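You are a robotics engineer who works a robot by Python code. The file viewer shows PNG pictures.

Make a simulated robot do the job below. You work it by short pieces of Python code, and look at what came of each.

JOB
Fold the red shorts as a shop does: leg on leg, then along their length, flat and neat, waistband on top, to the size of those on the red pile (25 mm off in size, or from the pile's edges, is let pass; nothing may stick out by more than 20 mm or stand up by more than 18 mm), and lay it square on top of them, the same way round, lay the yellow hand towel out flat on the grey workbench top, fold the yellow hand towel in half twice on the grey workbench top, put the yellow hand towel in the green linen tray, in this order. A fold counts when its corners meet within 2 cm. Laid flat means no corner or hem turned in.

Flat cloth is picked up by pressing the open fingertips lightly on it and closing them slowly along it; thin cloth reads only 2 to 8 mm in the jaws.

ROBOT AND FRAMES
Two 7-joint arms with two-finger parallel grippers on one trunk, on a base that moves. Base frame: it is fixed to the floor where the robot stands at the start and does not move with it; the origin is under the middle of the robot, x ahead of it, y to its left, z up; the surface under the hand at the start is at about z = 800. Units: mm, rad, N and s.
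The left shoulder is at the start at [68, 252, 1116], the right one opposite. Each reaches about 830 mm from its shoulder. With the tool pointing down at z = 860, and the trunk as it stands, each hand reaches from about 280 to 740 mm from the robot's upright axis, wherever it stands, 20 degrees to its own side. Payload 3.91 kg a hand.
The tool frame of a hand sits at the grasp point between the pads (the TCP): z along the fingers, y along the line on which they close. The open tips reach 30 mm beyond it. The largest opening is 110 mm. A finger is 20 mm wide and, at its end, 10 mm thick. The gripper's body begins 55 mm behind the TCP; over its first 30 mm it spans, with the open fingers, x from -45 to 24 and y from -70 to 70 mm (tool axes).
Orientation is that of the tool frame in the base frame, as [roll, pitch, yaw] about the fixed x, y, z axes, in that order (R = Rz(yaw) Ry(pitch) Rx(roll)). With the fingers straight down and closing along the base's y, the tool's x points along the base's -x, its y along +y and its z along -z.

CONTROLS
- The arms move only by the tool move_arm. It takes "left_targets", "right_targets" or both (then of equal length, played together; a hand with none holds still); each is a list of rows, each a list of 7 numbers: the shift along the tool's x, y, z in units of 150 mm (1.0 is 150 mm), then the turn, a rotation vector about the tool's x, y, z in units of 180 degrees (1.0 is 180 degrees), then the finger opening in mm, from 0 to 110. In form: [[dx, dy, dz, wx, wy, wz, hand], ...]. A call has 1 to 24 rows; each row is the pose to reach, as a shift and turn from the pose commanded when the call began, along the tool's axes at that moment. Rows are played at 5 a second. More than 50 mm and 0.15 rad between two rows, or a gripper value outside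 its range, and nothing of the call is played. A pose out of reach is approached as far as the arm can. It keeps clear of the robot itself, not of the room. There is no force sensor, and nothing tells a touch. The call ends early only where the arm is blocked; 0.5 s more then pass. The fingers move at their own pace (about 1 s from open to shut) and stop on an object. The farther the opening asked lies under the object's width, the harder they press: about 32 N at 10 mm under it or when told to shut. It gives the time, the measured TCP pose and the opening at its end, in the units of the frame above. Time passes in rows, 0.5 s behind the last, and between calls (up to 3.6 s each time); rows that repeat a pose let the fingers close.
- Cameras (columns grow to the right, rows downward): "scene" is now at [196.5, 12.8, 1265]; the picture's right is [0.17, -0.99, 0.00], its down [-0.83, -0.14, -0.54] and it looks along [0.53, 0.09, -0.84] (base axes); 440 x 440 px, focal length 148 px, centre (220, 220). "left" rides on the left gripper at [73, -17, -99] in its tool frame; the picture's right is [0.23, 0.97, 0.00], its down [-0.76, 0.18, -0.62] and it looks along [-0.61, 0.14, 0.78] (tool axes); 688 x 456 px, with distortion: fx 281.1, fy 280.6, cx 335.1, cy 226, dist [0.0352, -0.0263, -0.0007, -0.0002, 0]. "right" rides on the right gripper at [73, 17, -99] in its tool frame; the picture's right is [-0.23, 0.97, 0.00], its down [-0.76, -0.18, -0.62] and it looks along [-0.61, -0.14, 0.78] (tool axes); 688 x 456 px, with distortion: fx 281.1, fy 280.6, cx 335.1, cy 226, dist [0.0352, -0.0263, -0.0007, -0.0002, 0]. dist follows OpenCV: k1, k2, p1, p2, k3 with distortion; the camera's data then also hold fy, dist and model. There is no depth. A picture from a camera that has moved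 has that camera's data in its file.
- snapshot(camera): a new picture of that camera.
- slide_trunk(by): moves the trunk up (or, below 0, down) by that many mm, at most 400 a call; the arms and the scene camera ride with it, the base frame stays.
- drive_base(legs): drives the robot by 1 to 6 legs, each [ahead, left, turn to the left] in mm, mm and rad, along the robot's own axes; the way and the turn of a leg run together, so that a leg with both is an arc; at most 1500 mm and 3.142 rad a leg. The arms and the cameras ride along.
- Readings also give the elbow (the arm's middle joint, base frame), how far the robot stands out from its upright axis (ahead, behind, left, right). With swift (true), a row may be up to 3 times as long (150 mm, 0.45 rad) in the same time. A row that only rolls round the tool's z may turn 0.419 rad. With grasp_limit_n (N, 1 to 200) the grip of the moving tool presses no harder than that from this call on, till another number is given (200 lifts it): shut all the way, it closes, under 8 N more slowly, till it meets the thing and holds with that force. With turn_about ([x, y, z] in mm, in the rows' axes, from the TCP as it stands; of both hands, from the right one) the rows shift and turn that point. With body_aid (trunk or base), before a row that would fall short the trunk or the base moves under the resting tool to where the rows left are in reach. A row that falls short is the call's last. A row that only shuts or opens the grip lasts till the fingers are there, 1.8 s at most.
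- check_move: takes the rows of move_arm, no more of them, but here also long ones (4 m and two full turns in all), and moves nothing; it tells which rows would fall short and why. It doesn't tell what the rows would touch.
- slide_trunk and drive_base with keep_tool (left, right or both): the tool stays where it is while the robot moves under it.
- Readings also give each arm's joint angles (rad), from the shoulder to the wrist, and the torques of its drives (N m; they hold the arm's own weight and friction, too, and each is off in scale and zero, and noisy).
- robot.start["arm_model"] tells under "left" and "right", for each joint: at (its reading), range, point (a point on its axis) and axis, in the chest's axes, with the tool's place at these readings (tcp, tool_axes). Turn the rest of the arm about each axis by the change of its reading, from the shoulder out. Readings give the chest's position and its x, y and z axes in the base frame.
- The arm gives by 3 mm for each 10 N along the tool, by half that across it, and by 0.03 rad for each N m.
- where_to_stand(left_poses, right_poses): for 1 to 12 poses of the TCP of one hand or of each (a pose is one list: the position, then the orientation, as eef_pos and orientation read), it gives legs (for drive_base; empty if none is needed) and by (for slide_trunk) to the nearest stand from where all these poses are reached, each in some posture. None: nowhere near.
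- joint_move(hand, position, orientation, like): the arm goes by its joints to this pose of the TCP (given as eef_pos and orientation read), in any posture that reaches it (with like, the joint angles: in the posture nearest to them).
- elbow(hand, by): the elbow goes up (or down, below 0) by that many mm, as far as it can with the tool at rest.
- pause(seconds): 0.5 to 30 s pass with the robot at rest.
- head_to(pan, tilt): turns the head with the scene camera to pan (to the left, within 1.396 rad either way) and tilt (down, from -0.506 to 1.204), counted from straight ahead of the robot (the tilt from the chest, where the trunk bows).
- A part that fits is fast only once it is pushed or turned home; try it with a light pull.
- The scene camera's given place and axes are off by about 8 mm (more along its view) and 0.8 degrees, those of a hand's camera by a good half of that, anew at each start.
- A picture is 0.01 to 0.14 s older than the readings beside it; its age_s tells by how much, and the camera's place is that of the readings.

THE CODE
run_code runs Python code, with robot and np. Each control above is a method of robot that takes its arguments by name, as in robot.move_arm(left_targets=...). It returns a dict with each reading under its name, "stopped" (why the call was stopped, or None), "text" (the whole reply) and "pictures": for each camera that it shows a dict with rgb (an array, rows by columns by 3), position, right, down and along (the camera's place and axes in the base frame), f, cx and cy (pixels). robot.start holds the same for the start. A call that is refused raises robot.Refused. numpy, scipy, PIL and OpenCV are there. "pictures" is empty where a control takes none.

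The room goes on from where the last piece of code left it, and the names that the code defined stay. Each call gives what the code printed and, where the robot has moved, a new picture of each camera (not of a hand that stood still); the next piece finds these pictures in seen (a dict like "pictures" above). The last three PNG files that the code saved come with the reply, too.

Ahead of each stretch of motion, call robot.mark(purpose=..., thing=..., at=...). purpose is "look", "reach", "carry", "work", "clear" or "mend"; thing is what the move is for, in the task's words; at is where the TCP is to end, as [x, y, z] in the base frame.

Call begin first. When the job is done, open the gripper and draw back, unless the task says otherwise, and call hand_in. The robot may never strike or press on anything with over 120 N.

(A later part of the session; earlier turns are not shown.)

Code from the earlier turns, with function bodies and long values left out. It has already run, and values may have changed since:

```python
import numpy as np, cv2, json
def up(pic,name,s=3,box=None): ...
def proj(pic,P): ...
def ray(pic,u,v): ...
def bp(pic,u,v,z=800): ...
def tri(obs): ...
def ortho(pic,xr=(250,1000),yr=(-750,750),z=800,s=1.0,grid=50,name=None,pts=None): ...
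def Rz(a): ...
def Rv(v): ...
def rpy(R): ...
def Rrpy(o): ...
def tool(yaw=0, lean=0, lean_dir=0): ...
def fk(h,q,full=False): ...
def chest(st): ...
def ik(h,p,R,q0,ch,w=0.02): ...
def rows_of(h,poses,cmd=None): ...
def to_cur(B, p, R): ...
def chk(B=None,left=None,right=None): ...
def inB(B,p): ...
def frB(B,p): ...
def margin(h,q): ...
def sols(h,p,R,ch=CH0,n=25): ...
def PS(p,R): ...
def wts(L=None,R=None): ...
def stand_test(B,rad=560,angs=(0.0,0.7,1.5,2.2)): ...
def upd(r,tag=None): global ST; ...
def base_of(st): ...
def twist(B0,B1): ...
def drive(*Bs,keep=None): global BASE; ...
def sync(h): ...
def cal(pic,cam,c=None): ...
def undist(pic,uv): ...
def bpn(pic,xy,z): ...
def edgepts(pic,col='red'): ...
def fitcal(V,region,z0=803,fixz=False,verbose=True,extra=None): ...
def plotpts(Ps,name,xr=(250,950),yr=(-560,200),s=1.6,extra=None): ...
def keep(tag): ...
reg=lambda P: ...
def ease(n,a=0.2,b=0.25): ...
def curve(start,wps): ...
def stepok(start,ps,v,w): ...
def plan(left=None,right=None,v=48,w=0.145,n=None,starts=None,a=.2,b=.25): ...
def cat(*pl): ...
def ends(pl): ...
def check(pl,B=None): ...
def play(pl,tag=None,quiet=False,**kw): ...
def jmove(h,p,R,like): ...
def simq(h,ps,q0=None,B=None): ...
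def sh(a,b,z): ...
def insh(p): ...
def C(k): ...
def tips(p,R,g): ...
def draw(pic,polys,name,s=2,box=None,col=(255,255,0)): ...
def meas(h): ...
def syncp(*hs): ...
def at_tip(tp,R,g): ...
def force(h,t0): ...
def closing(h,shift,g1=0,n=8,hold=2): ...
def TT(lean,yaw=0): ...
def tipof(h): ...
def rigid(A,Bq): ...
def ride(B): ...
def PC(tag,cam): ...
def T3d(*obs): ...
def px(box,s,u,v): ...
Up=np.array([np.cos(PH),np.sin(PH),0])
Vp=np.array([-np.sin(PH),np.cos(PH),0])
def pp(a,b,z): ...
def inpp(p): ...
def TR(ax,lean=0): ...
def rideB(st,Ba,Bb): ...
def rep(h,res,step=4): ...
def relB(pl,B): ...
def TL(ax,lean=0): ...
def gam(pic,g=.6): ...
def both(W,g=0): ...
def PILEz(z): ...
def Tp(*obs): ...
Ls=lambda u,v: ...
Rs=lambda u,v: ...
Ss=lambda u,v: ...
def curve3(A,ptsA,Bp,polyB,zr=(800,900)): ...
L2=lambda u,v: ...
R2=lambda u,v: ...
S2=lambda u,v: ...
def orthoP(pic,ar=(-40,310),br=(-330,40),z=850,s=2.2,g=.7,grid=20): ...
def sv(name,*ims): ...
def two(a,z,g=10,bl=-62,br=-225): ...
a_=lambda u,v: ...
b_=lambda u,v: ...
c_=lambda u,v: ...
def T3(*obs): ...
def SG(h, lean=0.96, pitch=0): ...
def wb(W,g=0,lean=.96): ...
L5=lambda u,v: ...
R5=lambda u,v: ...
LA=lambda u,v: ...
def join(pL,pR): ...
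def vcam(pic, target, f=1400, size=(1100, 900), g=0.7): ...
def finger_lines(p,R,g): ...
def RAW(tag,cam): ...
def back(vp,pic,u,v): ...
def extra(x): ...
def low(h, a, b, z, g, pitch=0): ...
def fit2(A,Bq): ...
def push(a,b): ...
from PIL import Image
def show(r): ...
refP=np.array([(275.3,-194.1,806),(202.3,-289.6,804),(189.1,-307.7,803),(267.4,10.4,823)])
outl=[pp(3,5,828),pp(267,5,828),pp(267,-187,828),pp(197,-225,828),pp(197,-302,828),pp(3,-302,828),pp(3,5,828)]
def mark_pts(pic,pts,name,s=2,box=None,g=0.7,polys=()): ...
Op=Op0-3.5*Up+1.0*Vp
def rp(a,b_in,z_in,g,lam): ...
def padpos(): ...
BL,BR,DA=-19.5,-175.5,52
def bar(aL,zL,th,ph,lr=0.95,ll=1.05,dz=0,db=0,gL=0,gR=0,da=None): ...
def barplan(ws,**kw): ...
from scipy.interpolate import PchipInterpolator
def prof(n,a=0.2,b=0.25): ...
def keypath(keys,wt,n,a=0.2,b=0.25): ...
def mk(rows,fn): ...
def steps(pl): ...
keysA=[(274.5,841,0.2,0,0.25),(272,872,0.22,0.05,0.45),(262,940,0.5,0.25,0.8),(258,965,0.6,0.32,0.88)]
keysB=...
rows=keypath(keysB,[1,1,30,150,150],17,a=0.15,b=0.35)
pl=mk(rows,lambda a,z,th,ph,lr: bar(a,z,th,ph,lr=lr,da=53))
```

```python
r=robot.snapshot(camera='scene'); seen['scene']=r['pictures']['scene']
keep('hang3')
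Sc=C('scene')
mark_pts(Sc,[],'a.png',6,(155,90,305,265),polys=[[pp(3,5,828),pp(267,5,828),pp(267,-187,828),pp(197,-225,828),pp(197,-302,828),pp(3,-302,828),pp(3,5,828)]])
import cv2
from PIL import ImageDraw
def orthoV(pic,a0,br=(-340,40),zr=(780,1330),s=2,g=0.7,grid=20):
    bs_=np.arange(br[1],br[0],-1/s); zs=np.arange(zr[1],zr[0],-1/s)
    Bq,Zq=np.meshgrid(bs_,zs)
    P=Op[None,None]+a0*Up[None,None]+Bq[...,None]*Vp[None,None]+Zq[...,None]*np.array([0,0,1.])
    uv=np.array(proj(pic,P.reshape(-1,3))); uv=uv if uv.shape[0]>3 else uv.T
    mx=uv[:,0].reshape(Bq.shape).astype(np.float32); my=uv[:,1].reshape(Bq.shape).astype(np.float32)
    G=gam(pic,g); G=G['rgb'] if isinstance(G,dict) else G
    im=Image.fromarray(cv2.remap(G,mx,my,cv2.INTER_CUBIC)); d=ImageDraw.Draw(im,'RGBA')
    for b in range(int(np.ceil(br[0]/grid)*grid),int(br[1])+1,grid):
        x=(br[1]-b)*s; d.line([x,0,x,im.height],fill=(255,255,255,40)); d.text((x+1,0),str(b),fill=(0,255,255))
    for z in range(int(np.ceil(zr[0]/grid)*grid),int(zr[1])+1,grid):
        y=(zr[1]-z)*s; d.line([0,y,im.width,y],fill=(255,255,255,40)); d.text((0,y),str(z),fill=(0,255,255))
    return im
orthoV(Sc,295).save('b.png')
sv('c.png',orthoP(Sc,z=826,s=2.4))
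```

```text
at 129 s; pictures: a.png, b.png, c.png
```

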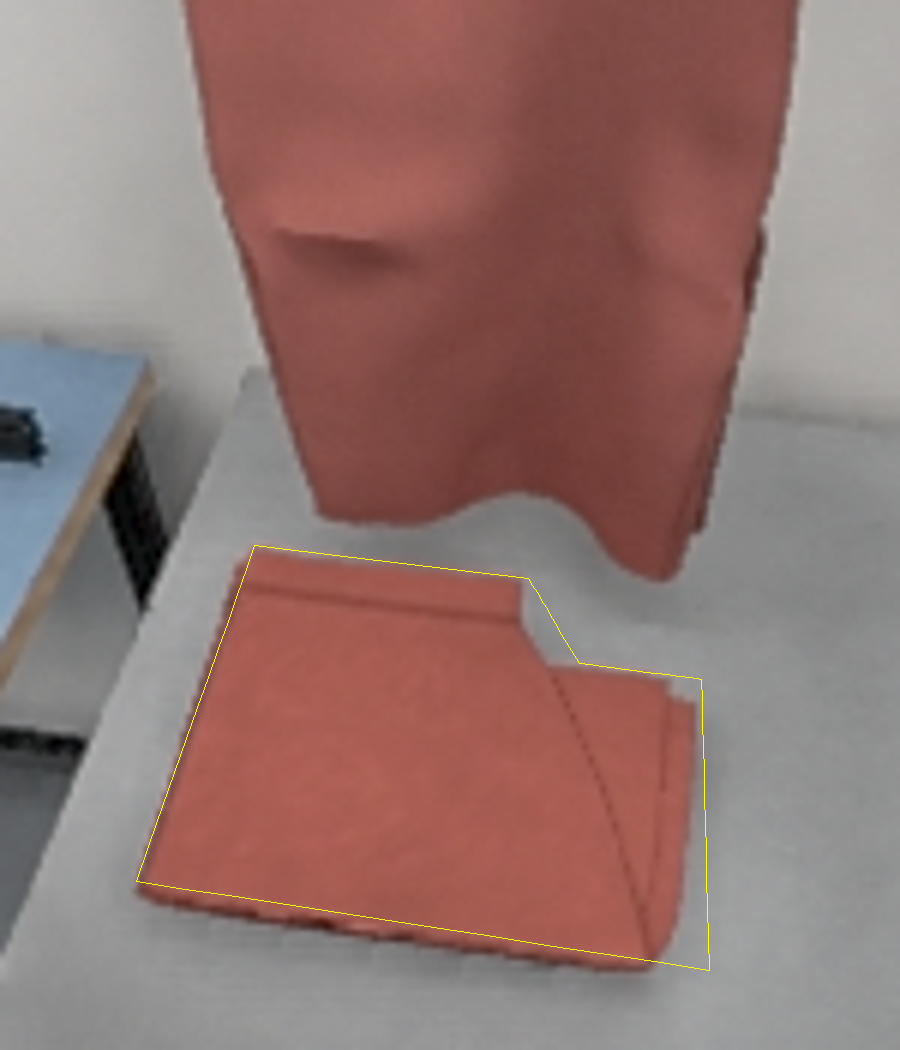

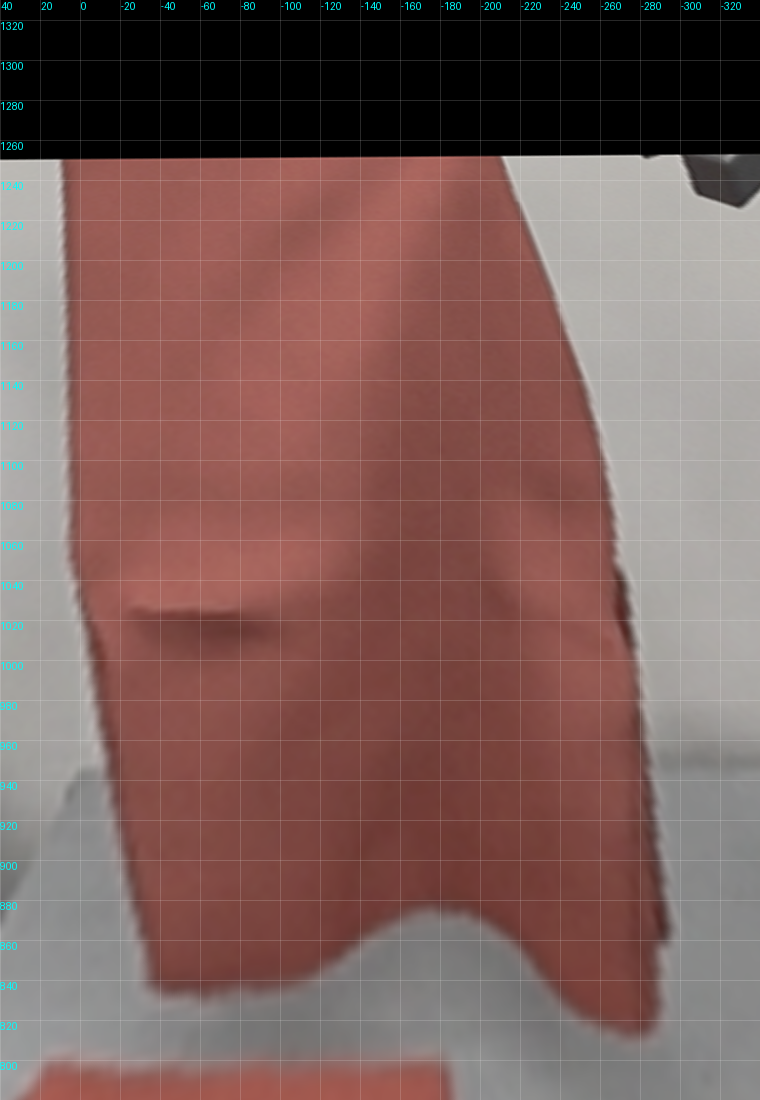

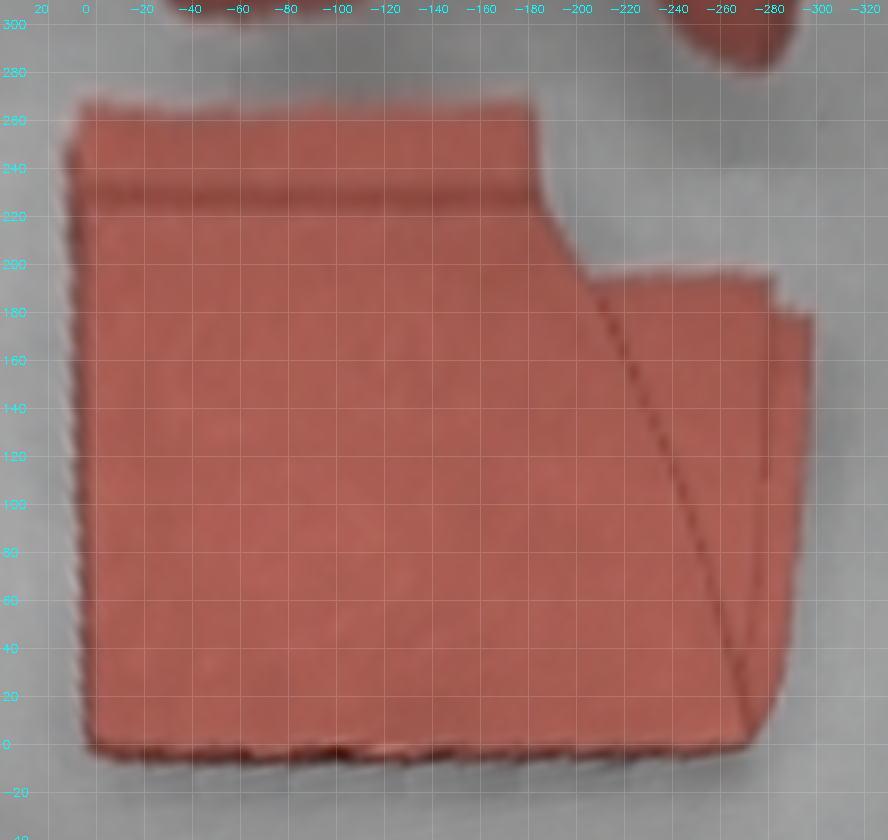

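```python
def strip(path,T,L=456,cb=15,mu=0.8,ds=8,snap=None,x0=None,edge=(0,266)):
    # path(t)->(a,z,pitch) of the point where the cloth leaves the jaws. units mm, s
    N=int(round(L/ds))+2; ds=L/(N-2); g=9810.; B=g*cb**3
    a,z,ph=path(0)
    if x0 is None:
        X=np.stack([np.full(N,a),z-(np.arange(N)-1)*ds],1)
    else: X=x0.copy()
    V=np.zeros_like(X); ks=g*L/0.004/ds**2; dt=0.6/np.sqrt(ks+4*B/ds**4)
    out=[];n=int(T/dt); nxt=0; rad=2.5
    for i in range(n):
        t=i*dt
        if i%10==0: a,z,ph=path(t); d=np.array([np.cos(ph),np.sin(ph)]); X[1]=(a,z); X[0]=X[1]+ds*d
        E=np.diff(X,axis=0); l=np.hypot(E[:,0],E[:,1]); U=E/l[:,None]
        dv=np.sum(np.diff(V,axis=0)*U,1)
        f=(ks*(l-ds)+0.25*np.sqrt(ks)*dv)[:,None]*U
        F=np.zeros_like(X); F[:-1]+=f; F[1:]-=f
        th=np.arctan2(U[:-1,0]*U[1:,1]-U[:-1,1]*U[1:,0],np.sum(U[:-1]*U[1:],1)); M=np.concatenate([[0],B*th/ds**2,[0]])
        Q=(np.diff(M)/l)[:,None]*np.stack([-U[:,1],U[:,0]],1); F[1:]+=Q; F[:-1]-=Q
        F[:,1]-=g; F-=4*V
        V+=F*dt; V[:2]=0
        # ground with rounded edges
        xa=X[:,0]; w=8.
        s1=np.clip((xa-edge[1]+w/2)/w,0,1); s0=np.clip((edge[0]-xa+w/2)/w,0,1)
        H=830-30*(s1*s1*(3-2*s1))-30*(s0*s0*(3-2*s0))+rad; sl=-30*6*s1*(1-s1)/w+30*6*s0*(1-s0)/w
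        nn=np.stack([-sl,np.ones(N)],1)/np.sqrt(1+sl*sl)[:,None]; pen=(H-X[:,1])*nn[:,1]
        vn=np.sum(V*nn,1); need=np.maximum(0,pen/dt*np.where(pen>0,0.05,1)-vn)
        tt=np.stack([nn[:,1],-nn[:,0]],1); vt=np.sum(V*tt,1)
        V+=need[:,None]*nn-(np.sign(vt)*np.minimum(abs(vt),mu*need))[:,None]*tt
        V[:2]=0; X+=V*dt
        if t>=nxt: out.append((t,X.copy())); nxt+=snap or T/10
    out.append((T,X.copy()))
    return out
import time
def lin(pts,ts): 
    P=np.array(pts,float); f=PchipInterpolator(ts,P,axis=0); return lambda t: f(min(t,ts[-1]))
t0=time.time()
for d in (12,22,32):
    zt=832.5+456-d
    out=strip(lin([(310,1313,1),(305,zt,1),(100,zt,1)],[0,0.5,2.3]),2.6,ds=12,snap=0.26)
    print(d,[(round(X[1,0]),round(X[-1,0]),round(X[-1,1])) for t,X in out],round(time.time()-t0,1))
```

```text
12 [(310, 310, 857), (308, 310, 831), (305, 308, 820), (296, 304, 820), (279, 296, 820), (254, 277, 820), (223, 265, 823), (185, 263, 831), (141, 230, 832), (100, 175, 832), (100, 124, 832)] 3.9
22 [(310, 310, 857), (308, 310, 825), (305, 309, 810), (296, 304, 810), (279, 296, 810), (254, 277, 810), (223, 267, 813), (185, 267, 820), (141, 260, 832), (100, 198, 832), (100, 140, 832)] 6.8
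32 [(310, 310, 857), (308, 310, 819), (305, 309, 802), (296, 309, 802), (279, 309, 802), (254, 296, 802), (223, 269, 803), (185, 268, 809), (141, 267, 823), (100, 226, 832), (100, 158, 832)] 9.6
at 129 s; pictures: none, as the robot has not moved
```

```python
def timed(keys,wt,T,a=0.2,b=0.25):
    R_=np.vstack([keys[0],keypath(keys,wt,200,a,b)]); ts=np.linspace(0,T,201)
    return lambda t: np.array([np.interp(t,ts,R_[:,k]) for k in range(R_.shape[1])])
def exitpt(f):
    def g(t):
        a,z,ph=f(t)[:3]; return a-10*np.cos(ph)-6*np.sin(ph), z-10*np.sin(ph)+4*np.cos(ph), ph
    return g
k1=[(300,1322,1.0),(275,1305,1.0),(255,1294,1.0),(210,1280,1.0),(168,1268,1.0)]
for mu,cb in ((0.5,15),(1.1,15),(0.8,22)):
    out=strip(exitpt(timed(k1,[1,1,0],2.4,.25,.35)),3.0,L=453,cb=cb,mu=mu,ds=12,snap=0.3)
    print(mu,cb,[(round(X[1,0]),round(X[-1,0]),round(X[-1,1])) for t,X in out])
print(out[-1][1][-10:].round(0).tolist())
```

```text
0.5 15 [(290, 290, 863), (283, 290, 857), (265, 283, 846), (245, 260, 834), (224, 254, 832), (201, 253, 832), (180, 249, 832), (164, 232, 832), (158, 218, 832), (158, 215, 832), (158, 215, 832)]
1.1 15 [(290, 290, 863), (283, 290, 857), (265, 283, 846), (245, 260, 834), (224, 254, 832), (201, 254, 832), (180, 254, 832), (164, 245, 832), (158, 234, 832), (158, 231, 832), (158, 231, 832)]
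0.8 22 [(290, 290, 863), (283, 290, 857), (265, 282, 846), (245, 259, 834), (224, 254, 832), (201, 254, 832), (180, 254, 832), (164, 246, 832), (158, 236, 832), (158, 232, 832), (158, 232, 832)]
[[178.0, 916.0], [180.0, 904.0], [182.0, 893.0], [185.0, 881.0], [189.0, 870.0], [194.0, 859.0], [201.0, 849.0], [210.0, 841.0], [221.0, 836.0], [232.0, 832.0]]
at 129 s; pictures: none, as the robot has not moved
```

```python
k1=[(300,1322,np.pi/2,1.0),(275,1305,np.pi/2,1.0),(255,1293,np.pi/2,1.0),(205,1276,1.58,1.0),(150,1266,1.6,0.98)]
rows=keypath(k1,[1,1,0,0],13,a=0.25,b=0.35)
pl=mk(rows,lambda a,z,th,ph: bar(a,z,th,ph,da=53))
steps(pl)
robot.mark(purpose='carry',thing='red shorts',at=[float(x) for x in pl['left'][-1][0]])
r=play(pl); padpos()
```

```text
left rows 13 max step 16.1 mm 0.006 rad
right rows 13 max step 16.0 mm 0.006 rad
t 132.5 stopped None
left pos [ 514.5  505.7 1274.7] err [ 0.7 -0.2  0.4] gap 4.6 q [1.88, 0.91, -0.61, 1.86, 1.9, -1.1, 0.39]
right pos [ 535.8  300.4 1222.4] err [ 3.4  0.1 -0.3] gap 3.8 q [1.9, 0.54, -0.8, 1.99, 1.29, -1.08, 0.86]
left 1 [152.3 -18.6] 1265.3
left -1 [149.  -20.9] 1267.5
right 1 [ 153.7 -174.6] 1213.5
right -1 [ 156.3 -176.8] 1211.8
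at 133 s; pictures: scene, right, left
```

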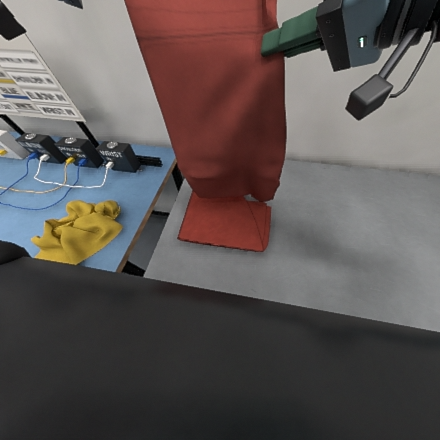

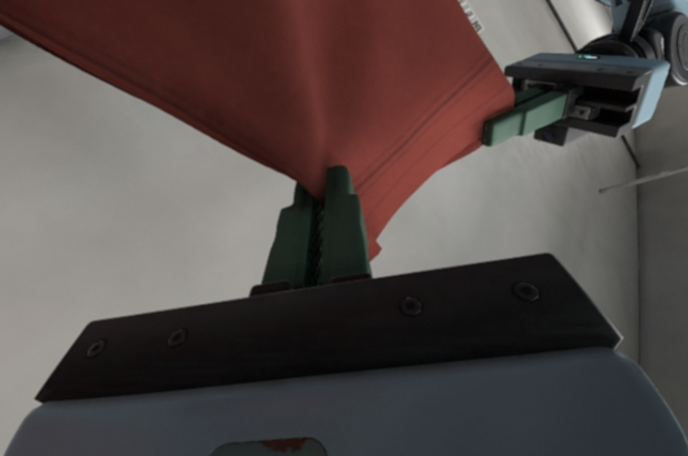

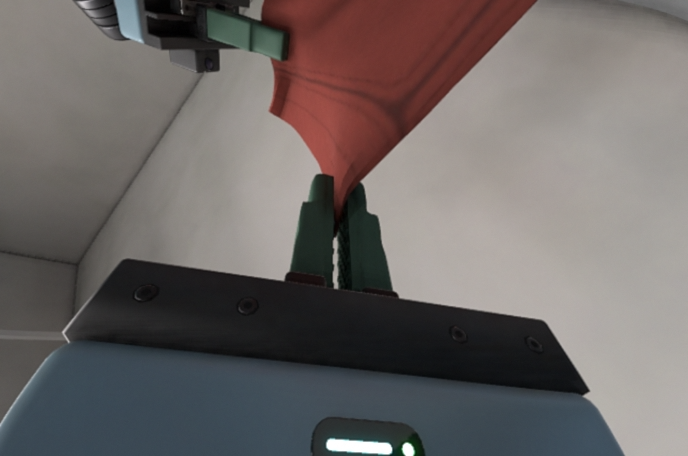

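```python
def avgsnap(cam,n=6):
    ps=[robot.snapshot(camera=cam)['pictures'][cam] for i in range(n)]
    p=dict(ps[-1]); p['rgb']=np.clip(np.mean([q['rgb'].astype(float) for q in ps],0)+.5,0,255).astype(np.uint8); return p
seen['scene']=avgsnap('scene',4)
keep('touch3')
Sc=C('scene')
pile_out=[(-1,2),(266,6),(267,-184),(228,-185),(194,-206),(196,-282),(180,-298),(20,-285),(0,-272),(-1,2)]
mark_pts(Sc,[],'a.png',8,(160,130,300,260),g=0.55)
sv('b.png',orthoP(Sc,z=832,s=2.6,g=0.55))
mark_pts(Sc,[],'c.png',4,(110,0,340,260),g=0.55)
```

```text
at 133 s; pictures: a.png, b.png, c.png
```

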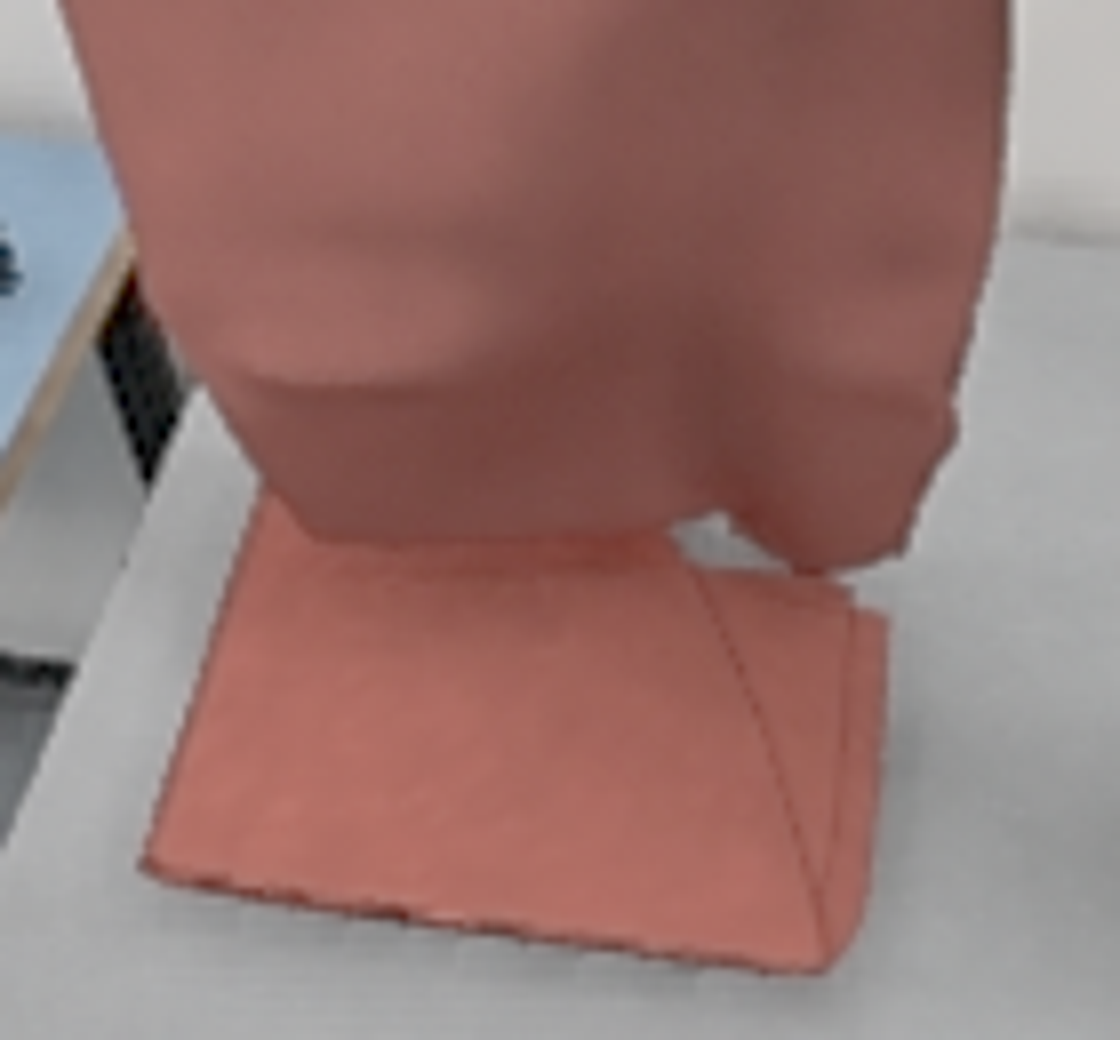

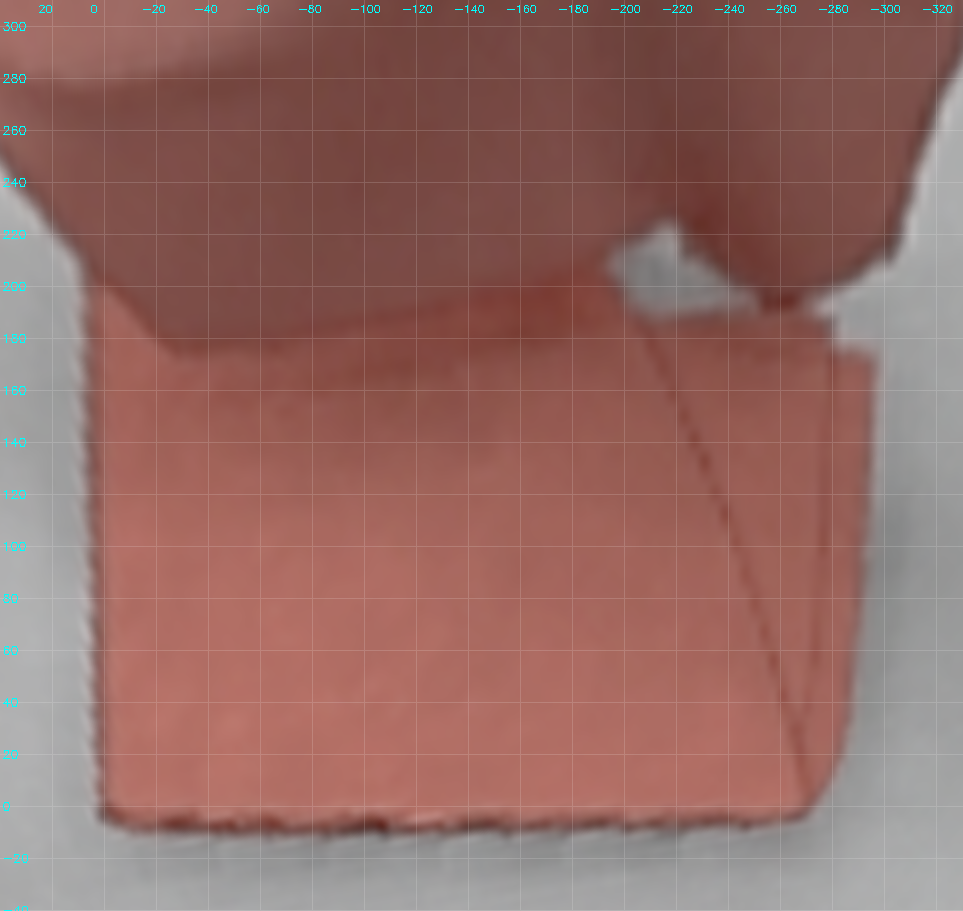

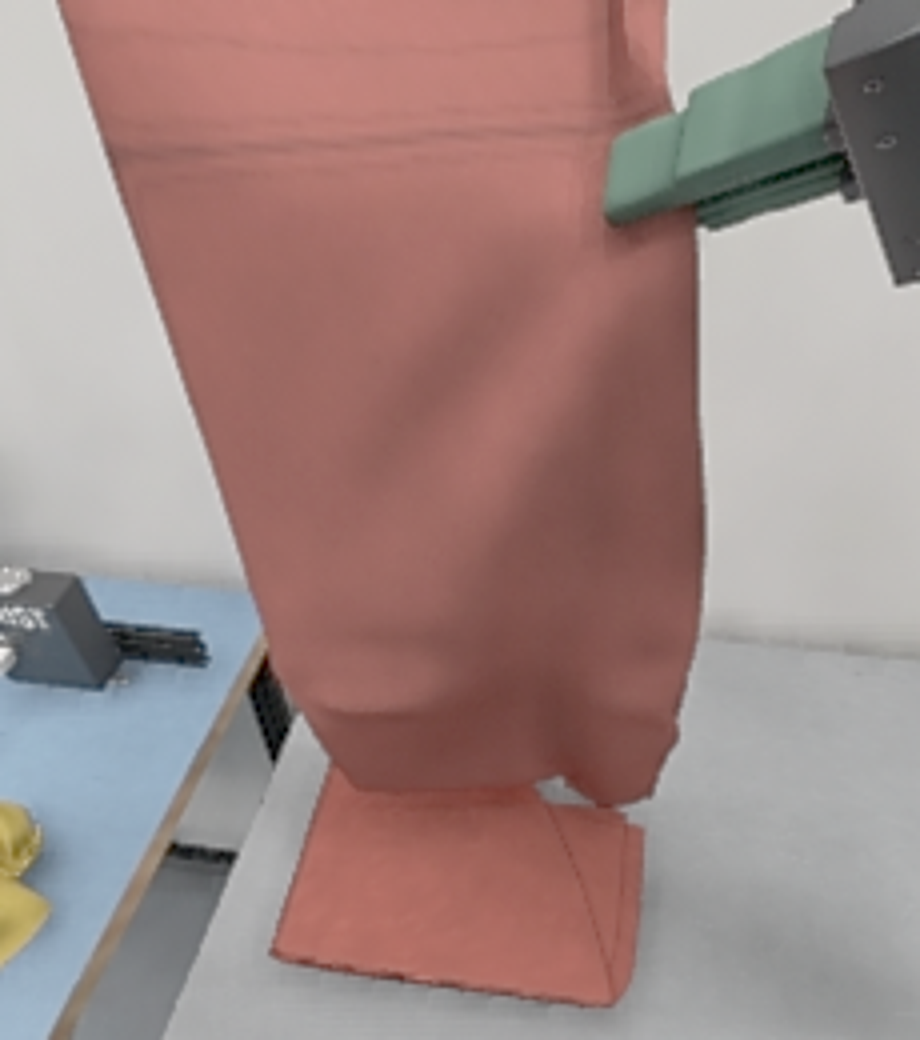

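```python
print('old hem corner',inpp(bp(PC('lift3','left'),200+1045/3,38/3,833)),inpp(bp(PC('lift3','left'),200+945/3,38/3,833)))
def rayP(pic,u,v,zs): return [tuple(np.round([*inpp(bp(pic,u,v,z)),z]).astype(int).tolist()) for z in zs]
H3=PC('hang3','scene'); bh=(155,90,305,265); bt=(160,130,300,260)
print('crease L hang',rayP(H3,*px(bh,6,280,230),(1020,1030,1040,1050)))
print('crease L now ',rayP(Sc,*px(bt,8,255,385),(965,975,985,995)))
print('right notch hang',rayP(H3,*px(bh,6,762,228),(1030,1040,1050,1060)))
print('right notch now ',rayP(Sc,*px(bt,8,955,405),(975,985,995,1005)))
print('hem L hang',rayP(H3,*px(bh,6,320,518),(840,850,860,870,880,890)))
print('hem L now ',rayP(Sc,*px(bt,8,312,538),(832,840,850,860,870,880)))
print('hem R now ',rayP(Sc,*px(bt,8,815,575),(805,820,832,840,850,860,870,880)))
print('hem RR now ',rayP(Sc,*px(bt,8,903,550),(805,820,832,840,850,860,870,880)))
mark_pts(PC('lift3','left'),[],'a.png',4,(450,0,688,120),g=0.55)
sv('b.png',orthoP(PC('lift3','scene'),z=832,s=2.4))
```

```text
old hem corner [194.4 -23.1] [197.2 -42.3]
crease L hang [(306, -24, 1020), (286, -30, 1030), (266, -36, 1040), (246, -42, 1050)]
crease L now  [(132, -31, 965), (122, -36, 975), (111, -40, 985), (101, -45, 995)]
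right notch hang [(331, -276, 1030), (309, -272, 1040), (287, -267, 1050), (265, -262, 1060)]
right notch now  [(152, -278, 975), (141, -274, 985), (129, -270, 995), (117, -266, 1005)]
hem L hang [(289, -38, 840), (277, -41, 850), (266, -44, 860), (255, -47, 870), (244, -50, 880), (233, -53, 890)]
hem L now  [(175, -25, 832), (169, -28, 840), (160, -31, 850), (152, -34, 860), (144, -38, 870), (135, -41, 880)]
hem R now  [(216, -269, 805), (203, -266, 820), (192, -263, 832), (185, -261, 840), (177, -259, 850), (168, -257, 860), (159, -254, 870), (150, -252, 880)]
hem RR now  [(239, -313, 805), (226, -308, 820), (215, -304, 832), (207, -301, 840), (198, -298, 850), (189, -295, 860), (180, -292, 870), (170, -289, 880)]
at 133 s; pictures: a.png, b.png
```

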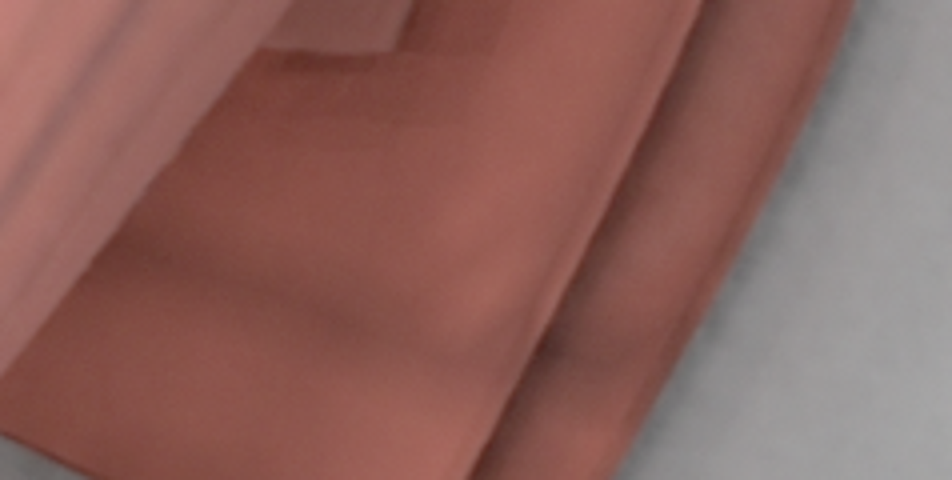

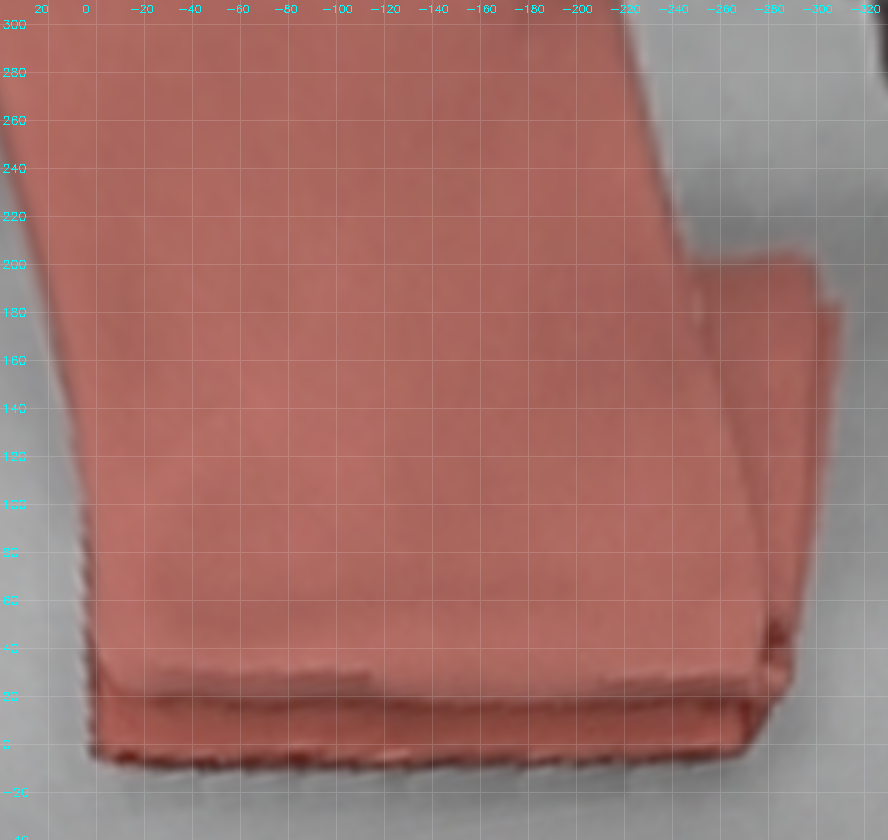

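```python
def bar2(aL,zL,th,phL,phR,dzR=0,daR=0,db=0,ll=1.05,lr=0.95,gL=0,gR=0,da=53):
    RL=SG('left',ll,phL); RR=SG('right',lr,phR)
    tl=pp(aL,BL+db,zL-8*(1-np.sin(phL)/np.sin(1.0))*np.sin(th)); tr=pp(aL-da*np.cos(th)+daR,BR+db,zL-da*np.sin(th)+dzR-8*(1-np.sin(phR)/np.sin(1.0))*np.sin(th))
    return (tl-30*RL[:,2],RL,gL),(tr-30*RR[:,2],RR,gR)
k2=[(150,1266,1.6,0.98,0.98,0),(126,1242,1.6,0.2,0.85,-6)]
rows=keypath(k2,[1,1,0,0,0,0],8,a=0.2,b=0.25)
pl=mk(rows,lambda a,z,th,p1_,p2_,daR: bar2(a,z,th,p1_,p2_,daR=daR))
steps(pl); check(pl)
robot.mark(purpose='carry',thing='red shorts',at=[float(x) for x in pl['left'][-1][0]])
r=play(pl); padpos()
```

```text
left rows 8 max step 4.4 mm 0.117 rad
right rows 8 max step 5.5 mm 0.019 rad
rows 8 | every row is in reach
t 135.1 stopped None
left pos [ 498.   503.7 1251.4] err [-1.3 -0.8  0.9] gap 4.6 q [2.0, 0.84, -0.74, 1.66, 2.16, -1.42, 0.89]
right pos [ 503.8  297.8 1200.4] err [-0.1  0.2  0.7] gap 3.8 q [1.86, 0.56, -0.8, 2.08, 1.31, -1.13, 1.01]
left 1 [124.9 -19.1] 1234.8
left -1 [124.1 -21.4] 1238.7
right 1 [ 120.4 -174.2] 1190.0
right -1 [ 122.7 -176.4] 1187.9
at 136 s; pictures: scene, right, left
```

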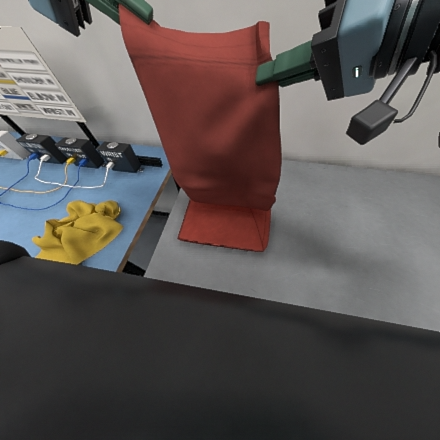

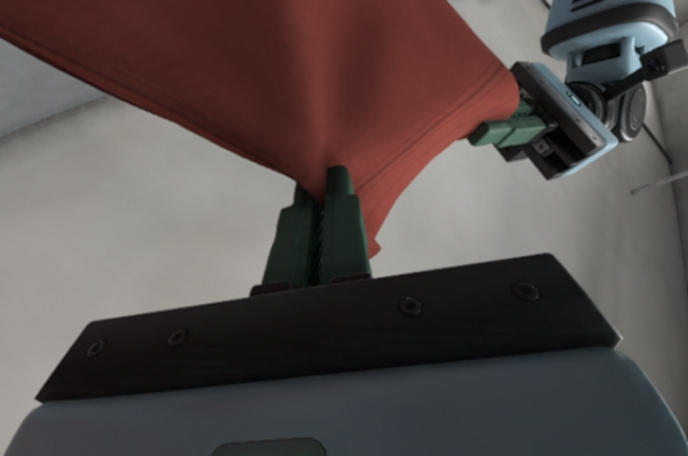

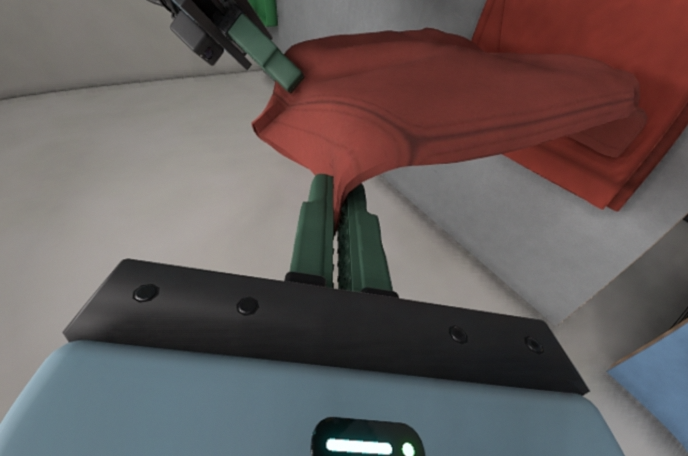

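```python
seen['scene']=avgsnap('scene',4); seen['left']=avgsnap('left',4)
keep('touch4')
Sc=C('scene'); L4=C('left')
mark_pts(L4,[],'a.png',5,(450,0,688,220),g=0.55,polys=[[pp(a,b,826) for a,b in pile_out]])
sv('b.png',orthoP(L4,ar=(60,310),br=(-260,40),z=833,s=3,g=0.55))
sv('c.png',orthoP(Sc,z=832,s=2.6,g=0.55))
```

```text
at 136 s; pictures: a.png, b.png, c.png
```

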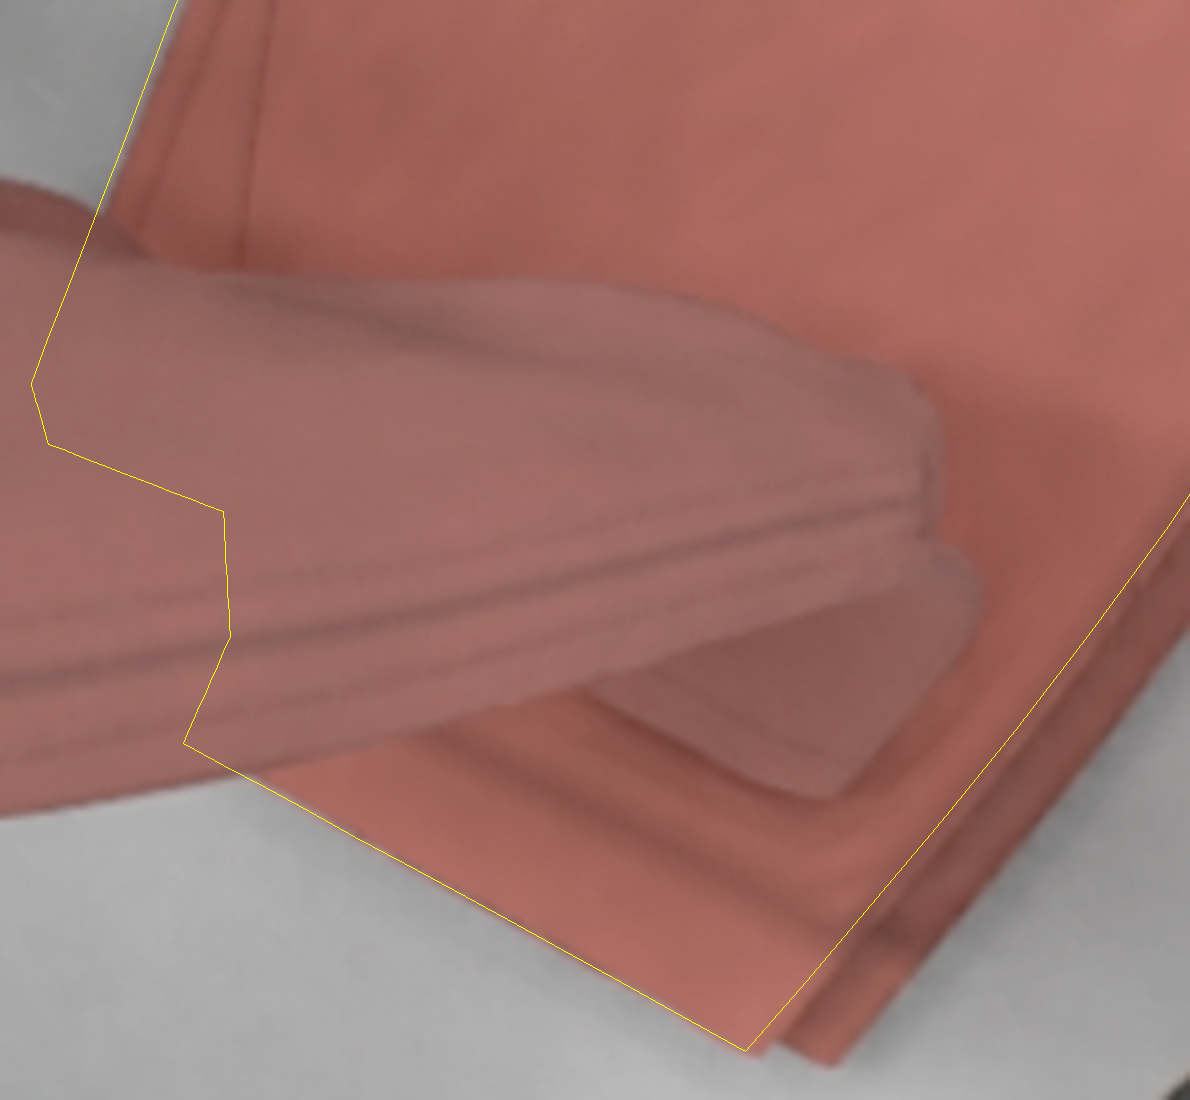

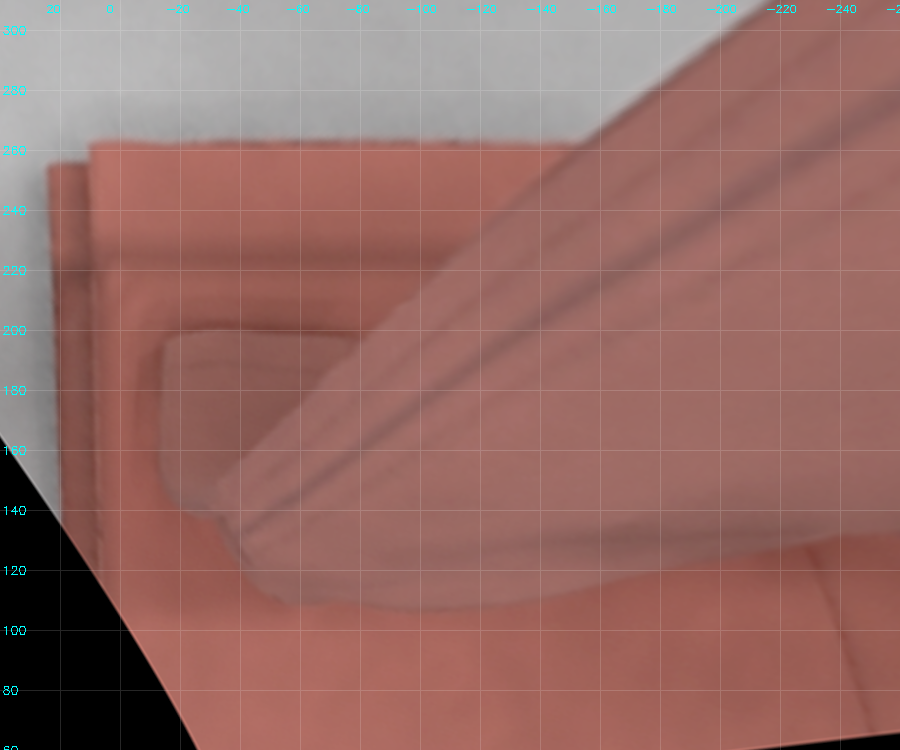

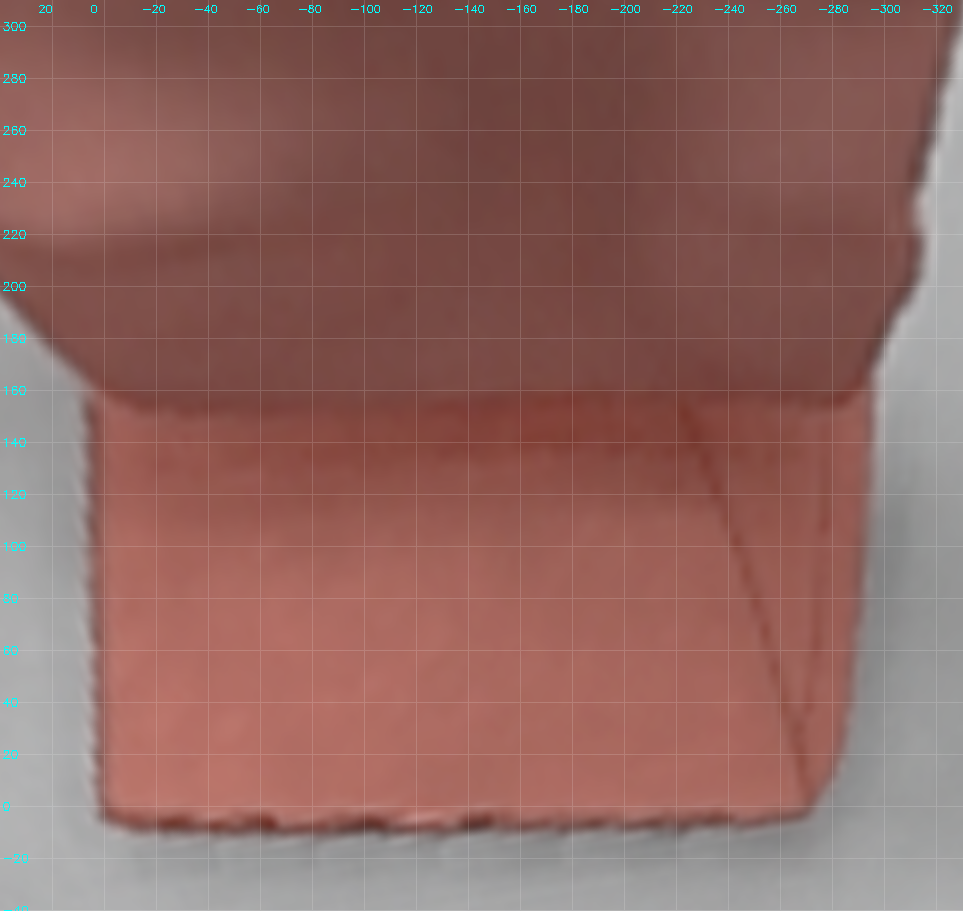

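```python
mark_pts(Sc,[],'a.png',6,(110,0,310,130),g=0.6)
mark_pts(L4,[],'b.png',5,(220,10,460,220),g=0.6)
mark_pts(C('right'),[],'c.png',4,(260,60,560,290),g=0.5)
```

```text
at 136 s; pictures: a.png, b.png, c.png
```

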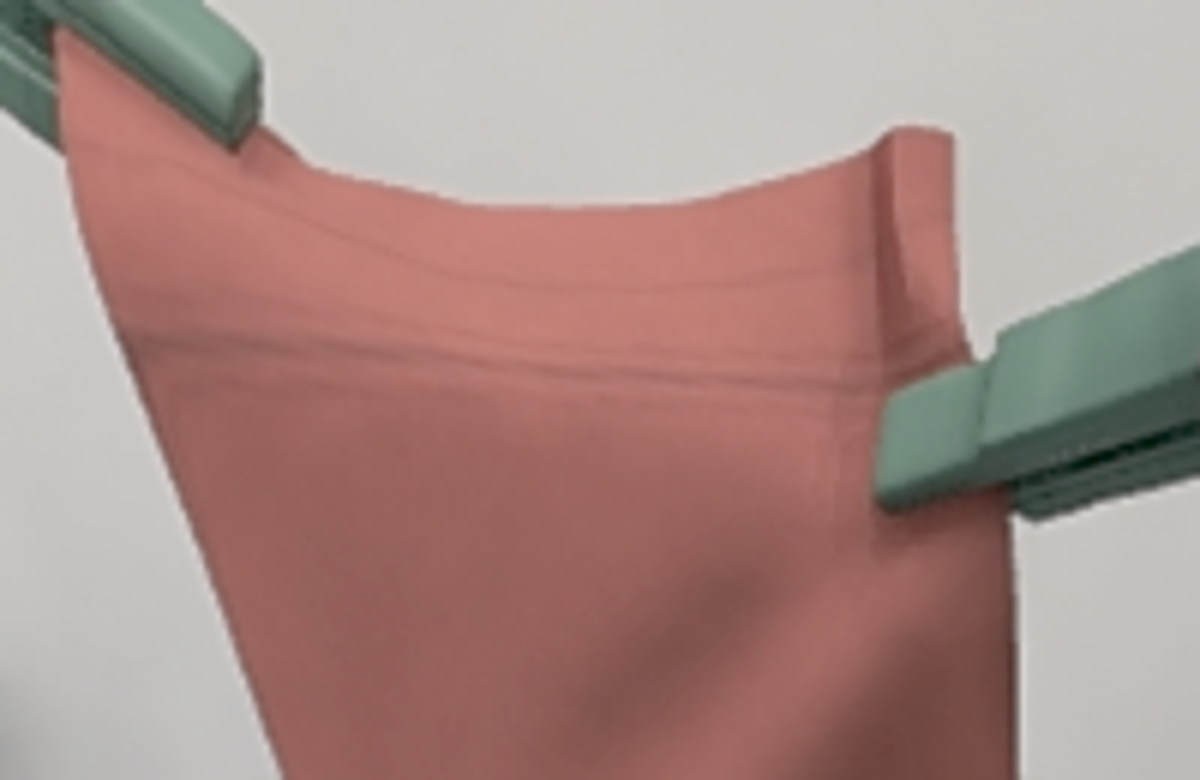

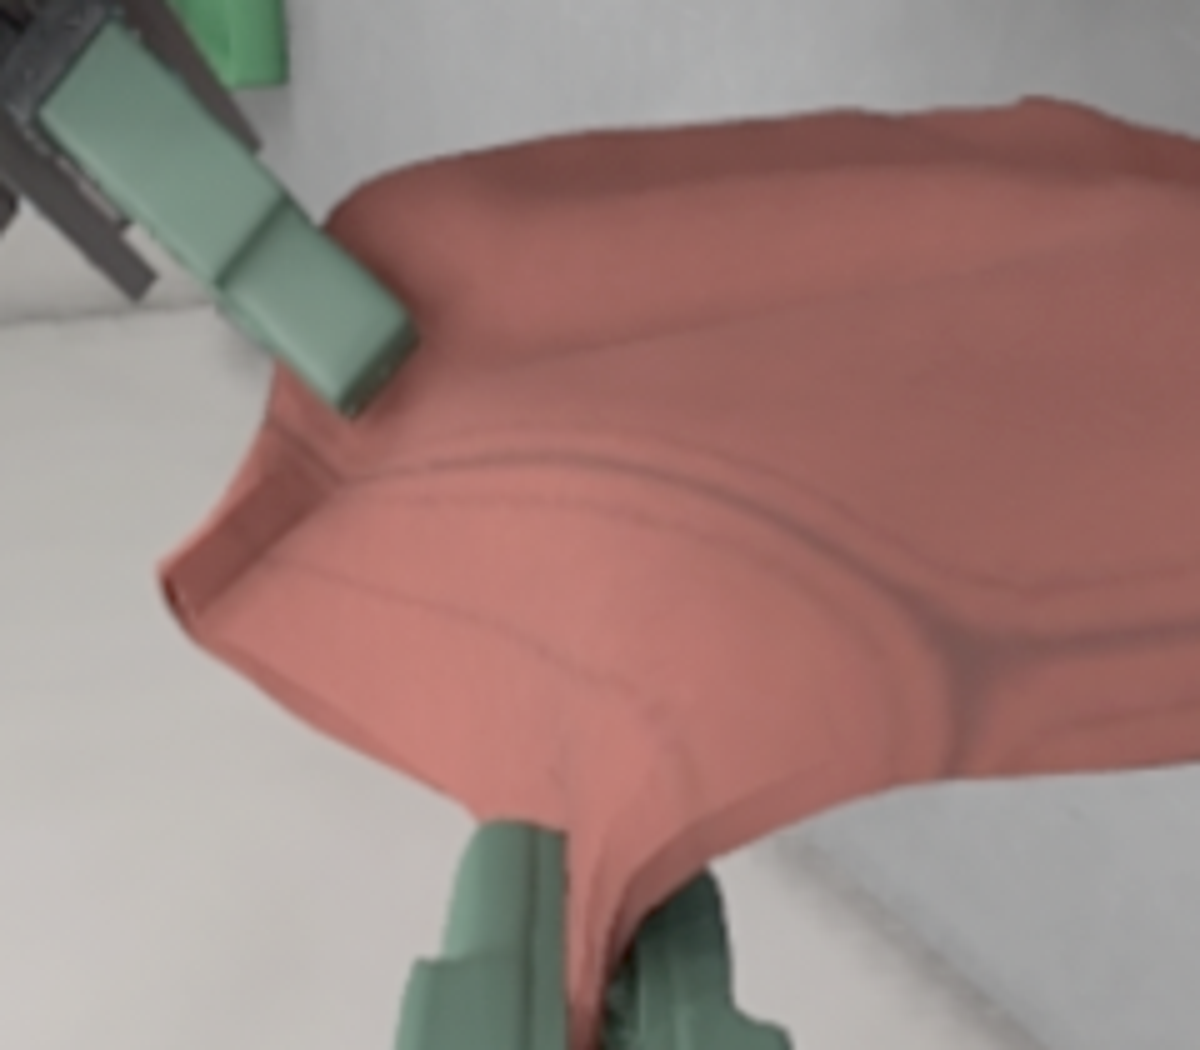

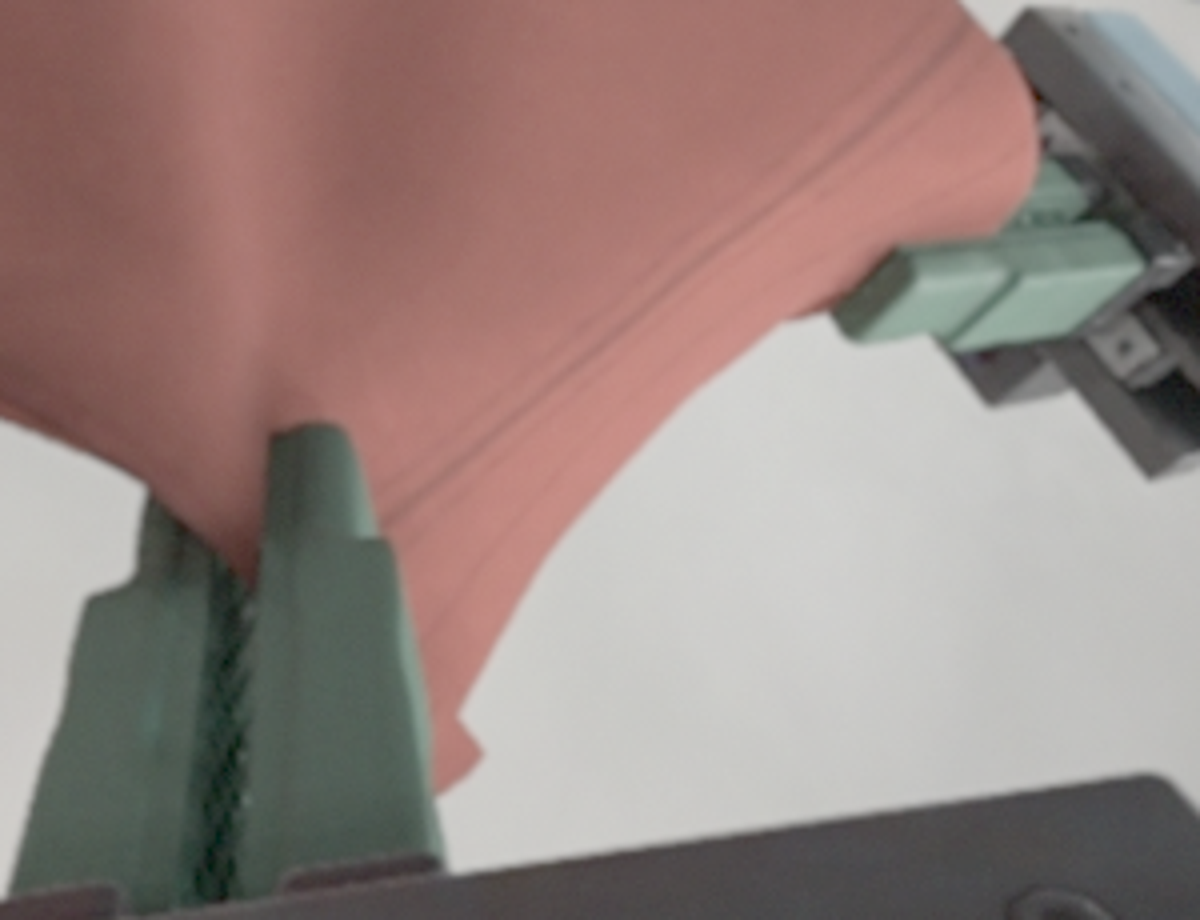

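```python
ims=[]
for t,c in (('hover1','left'),('laid1','left'),('fold1','left'),('hover2','right'),('hover2','left'),('hang2','right')):
    ims.append(mark_pts(PC(t,c),[],None,1,g=0.65))
sv('a.png',*ims[:2]); sv('b.png',*ims[2:4]); sv('c.png',*ims[4:])
```

```text
at 136 s; pictures: a.png, b.png, c.png
```

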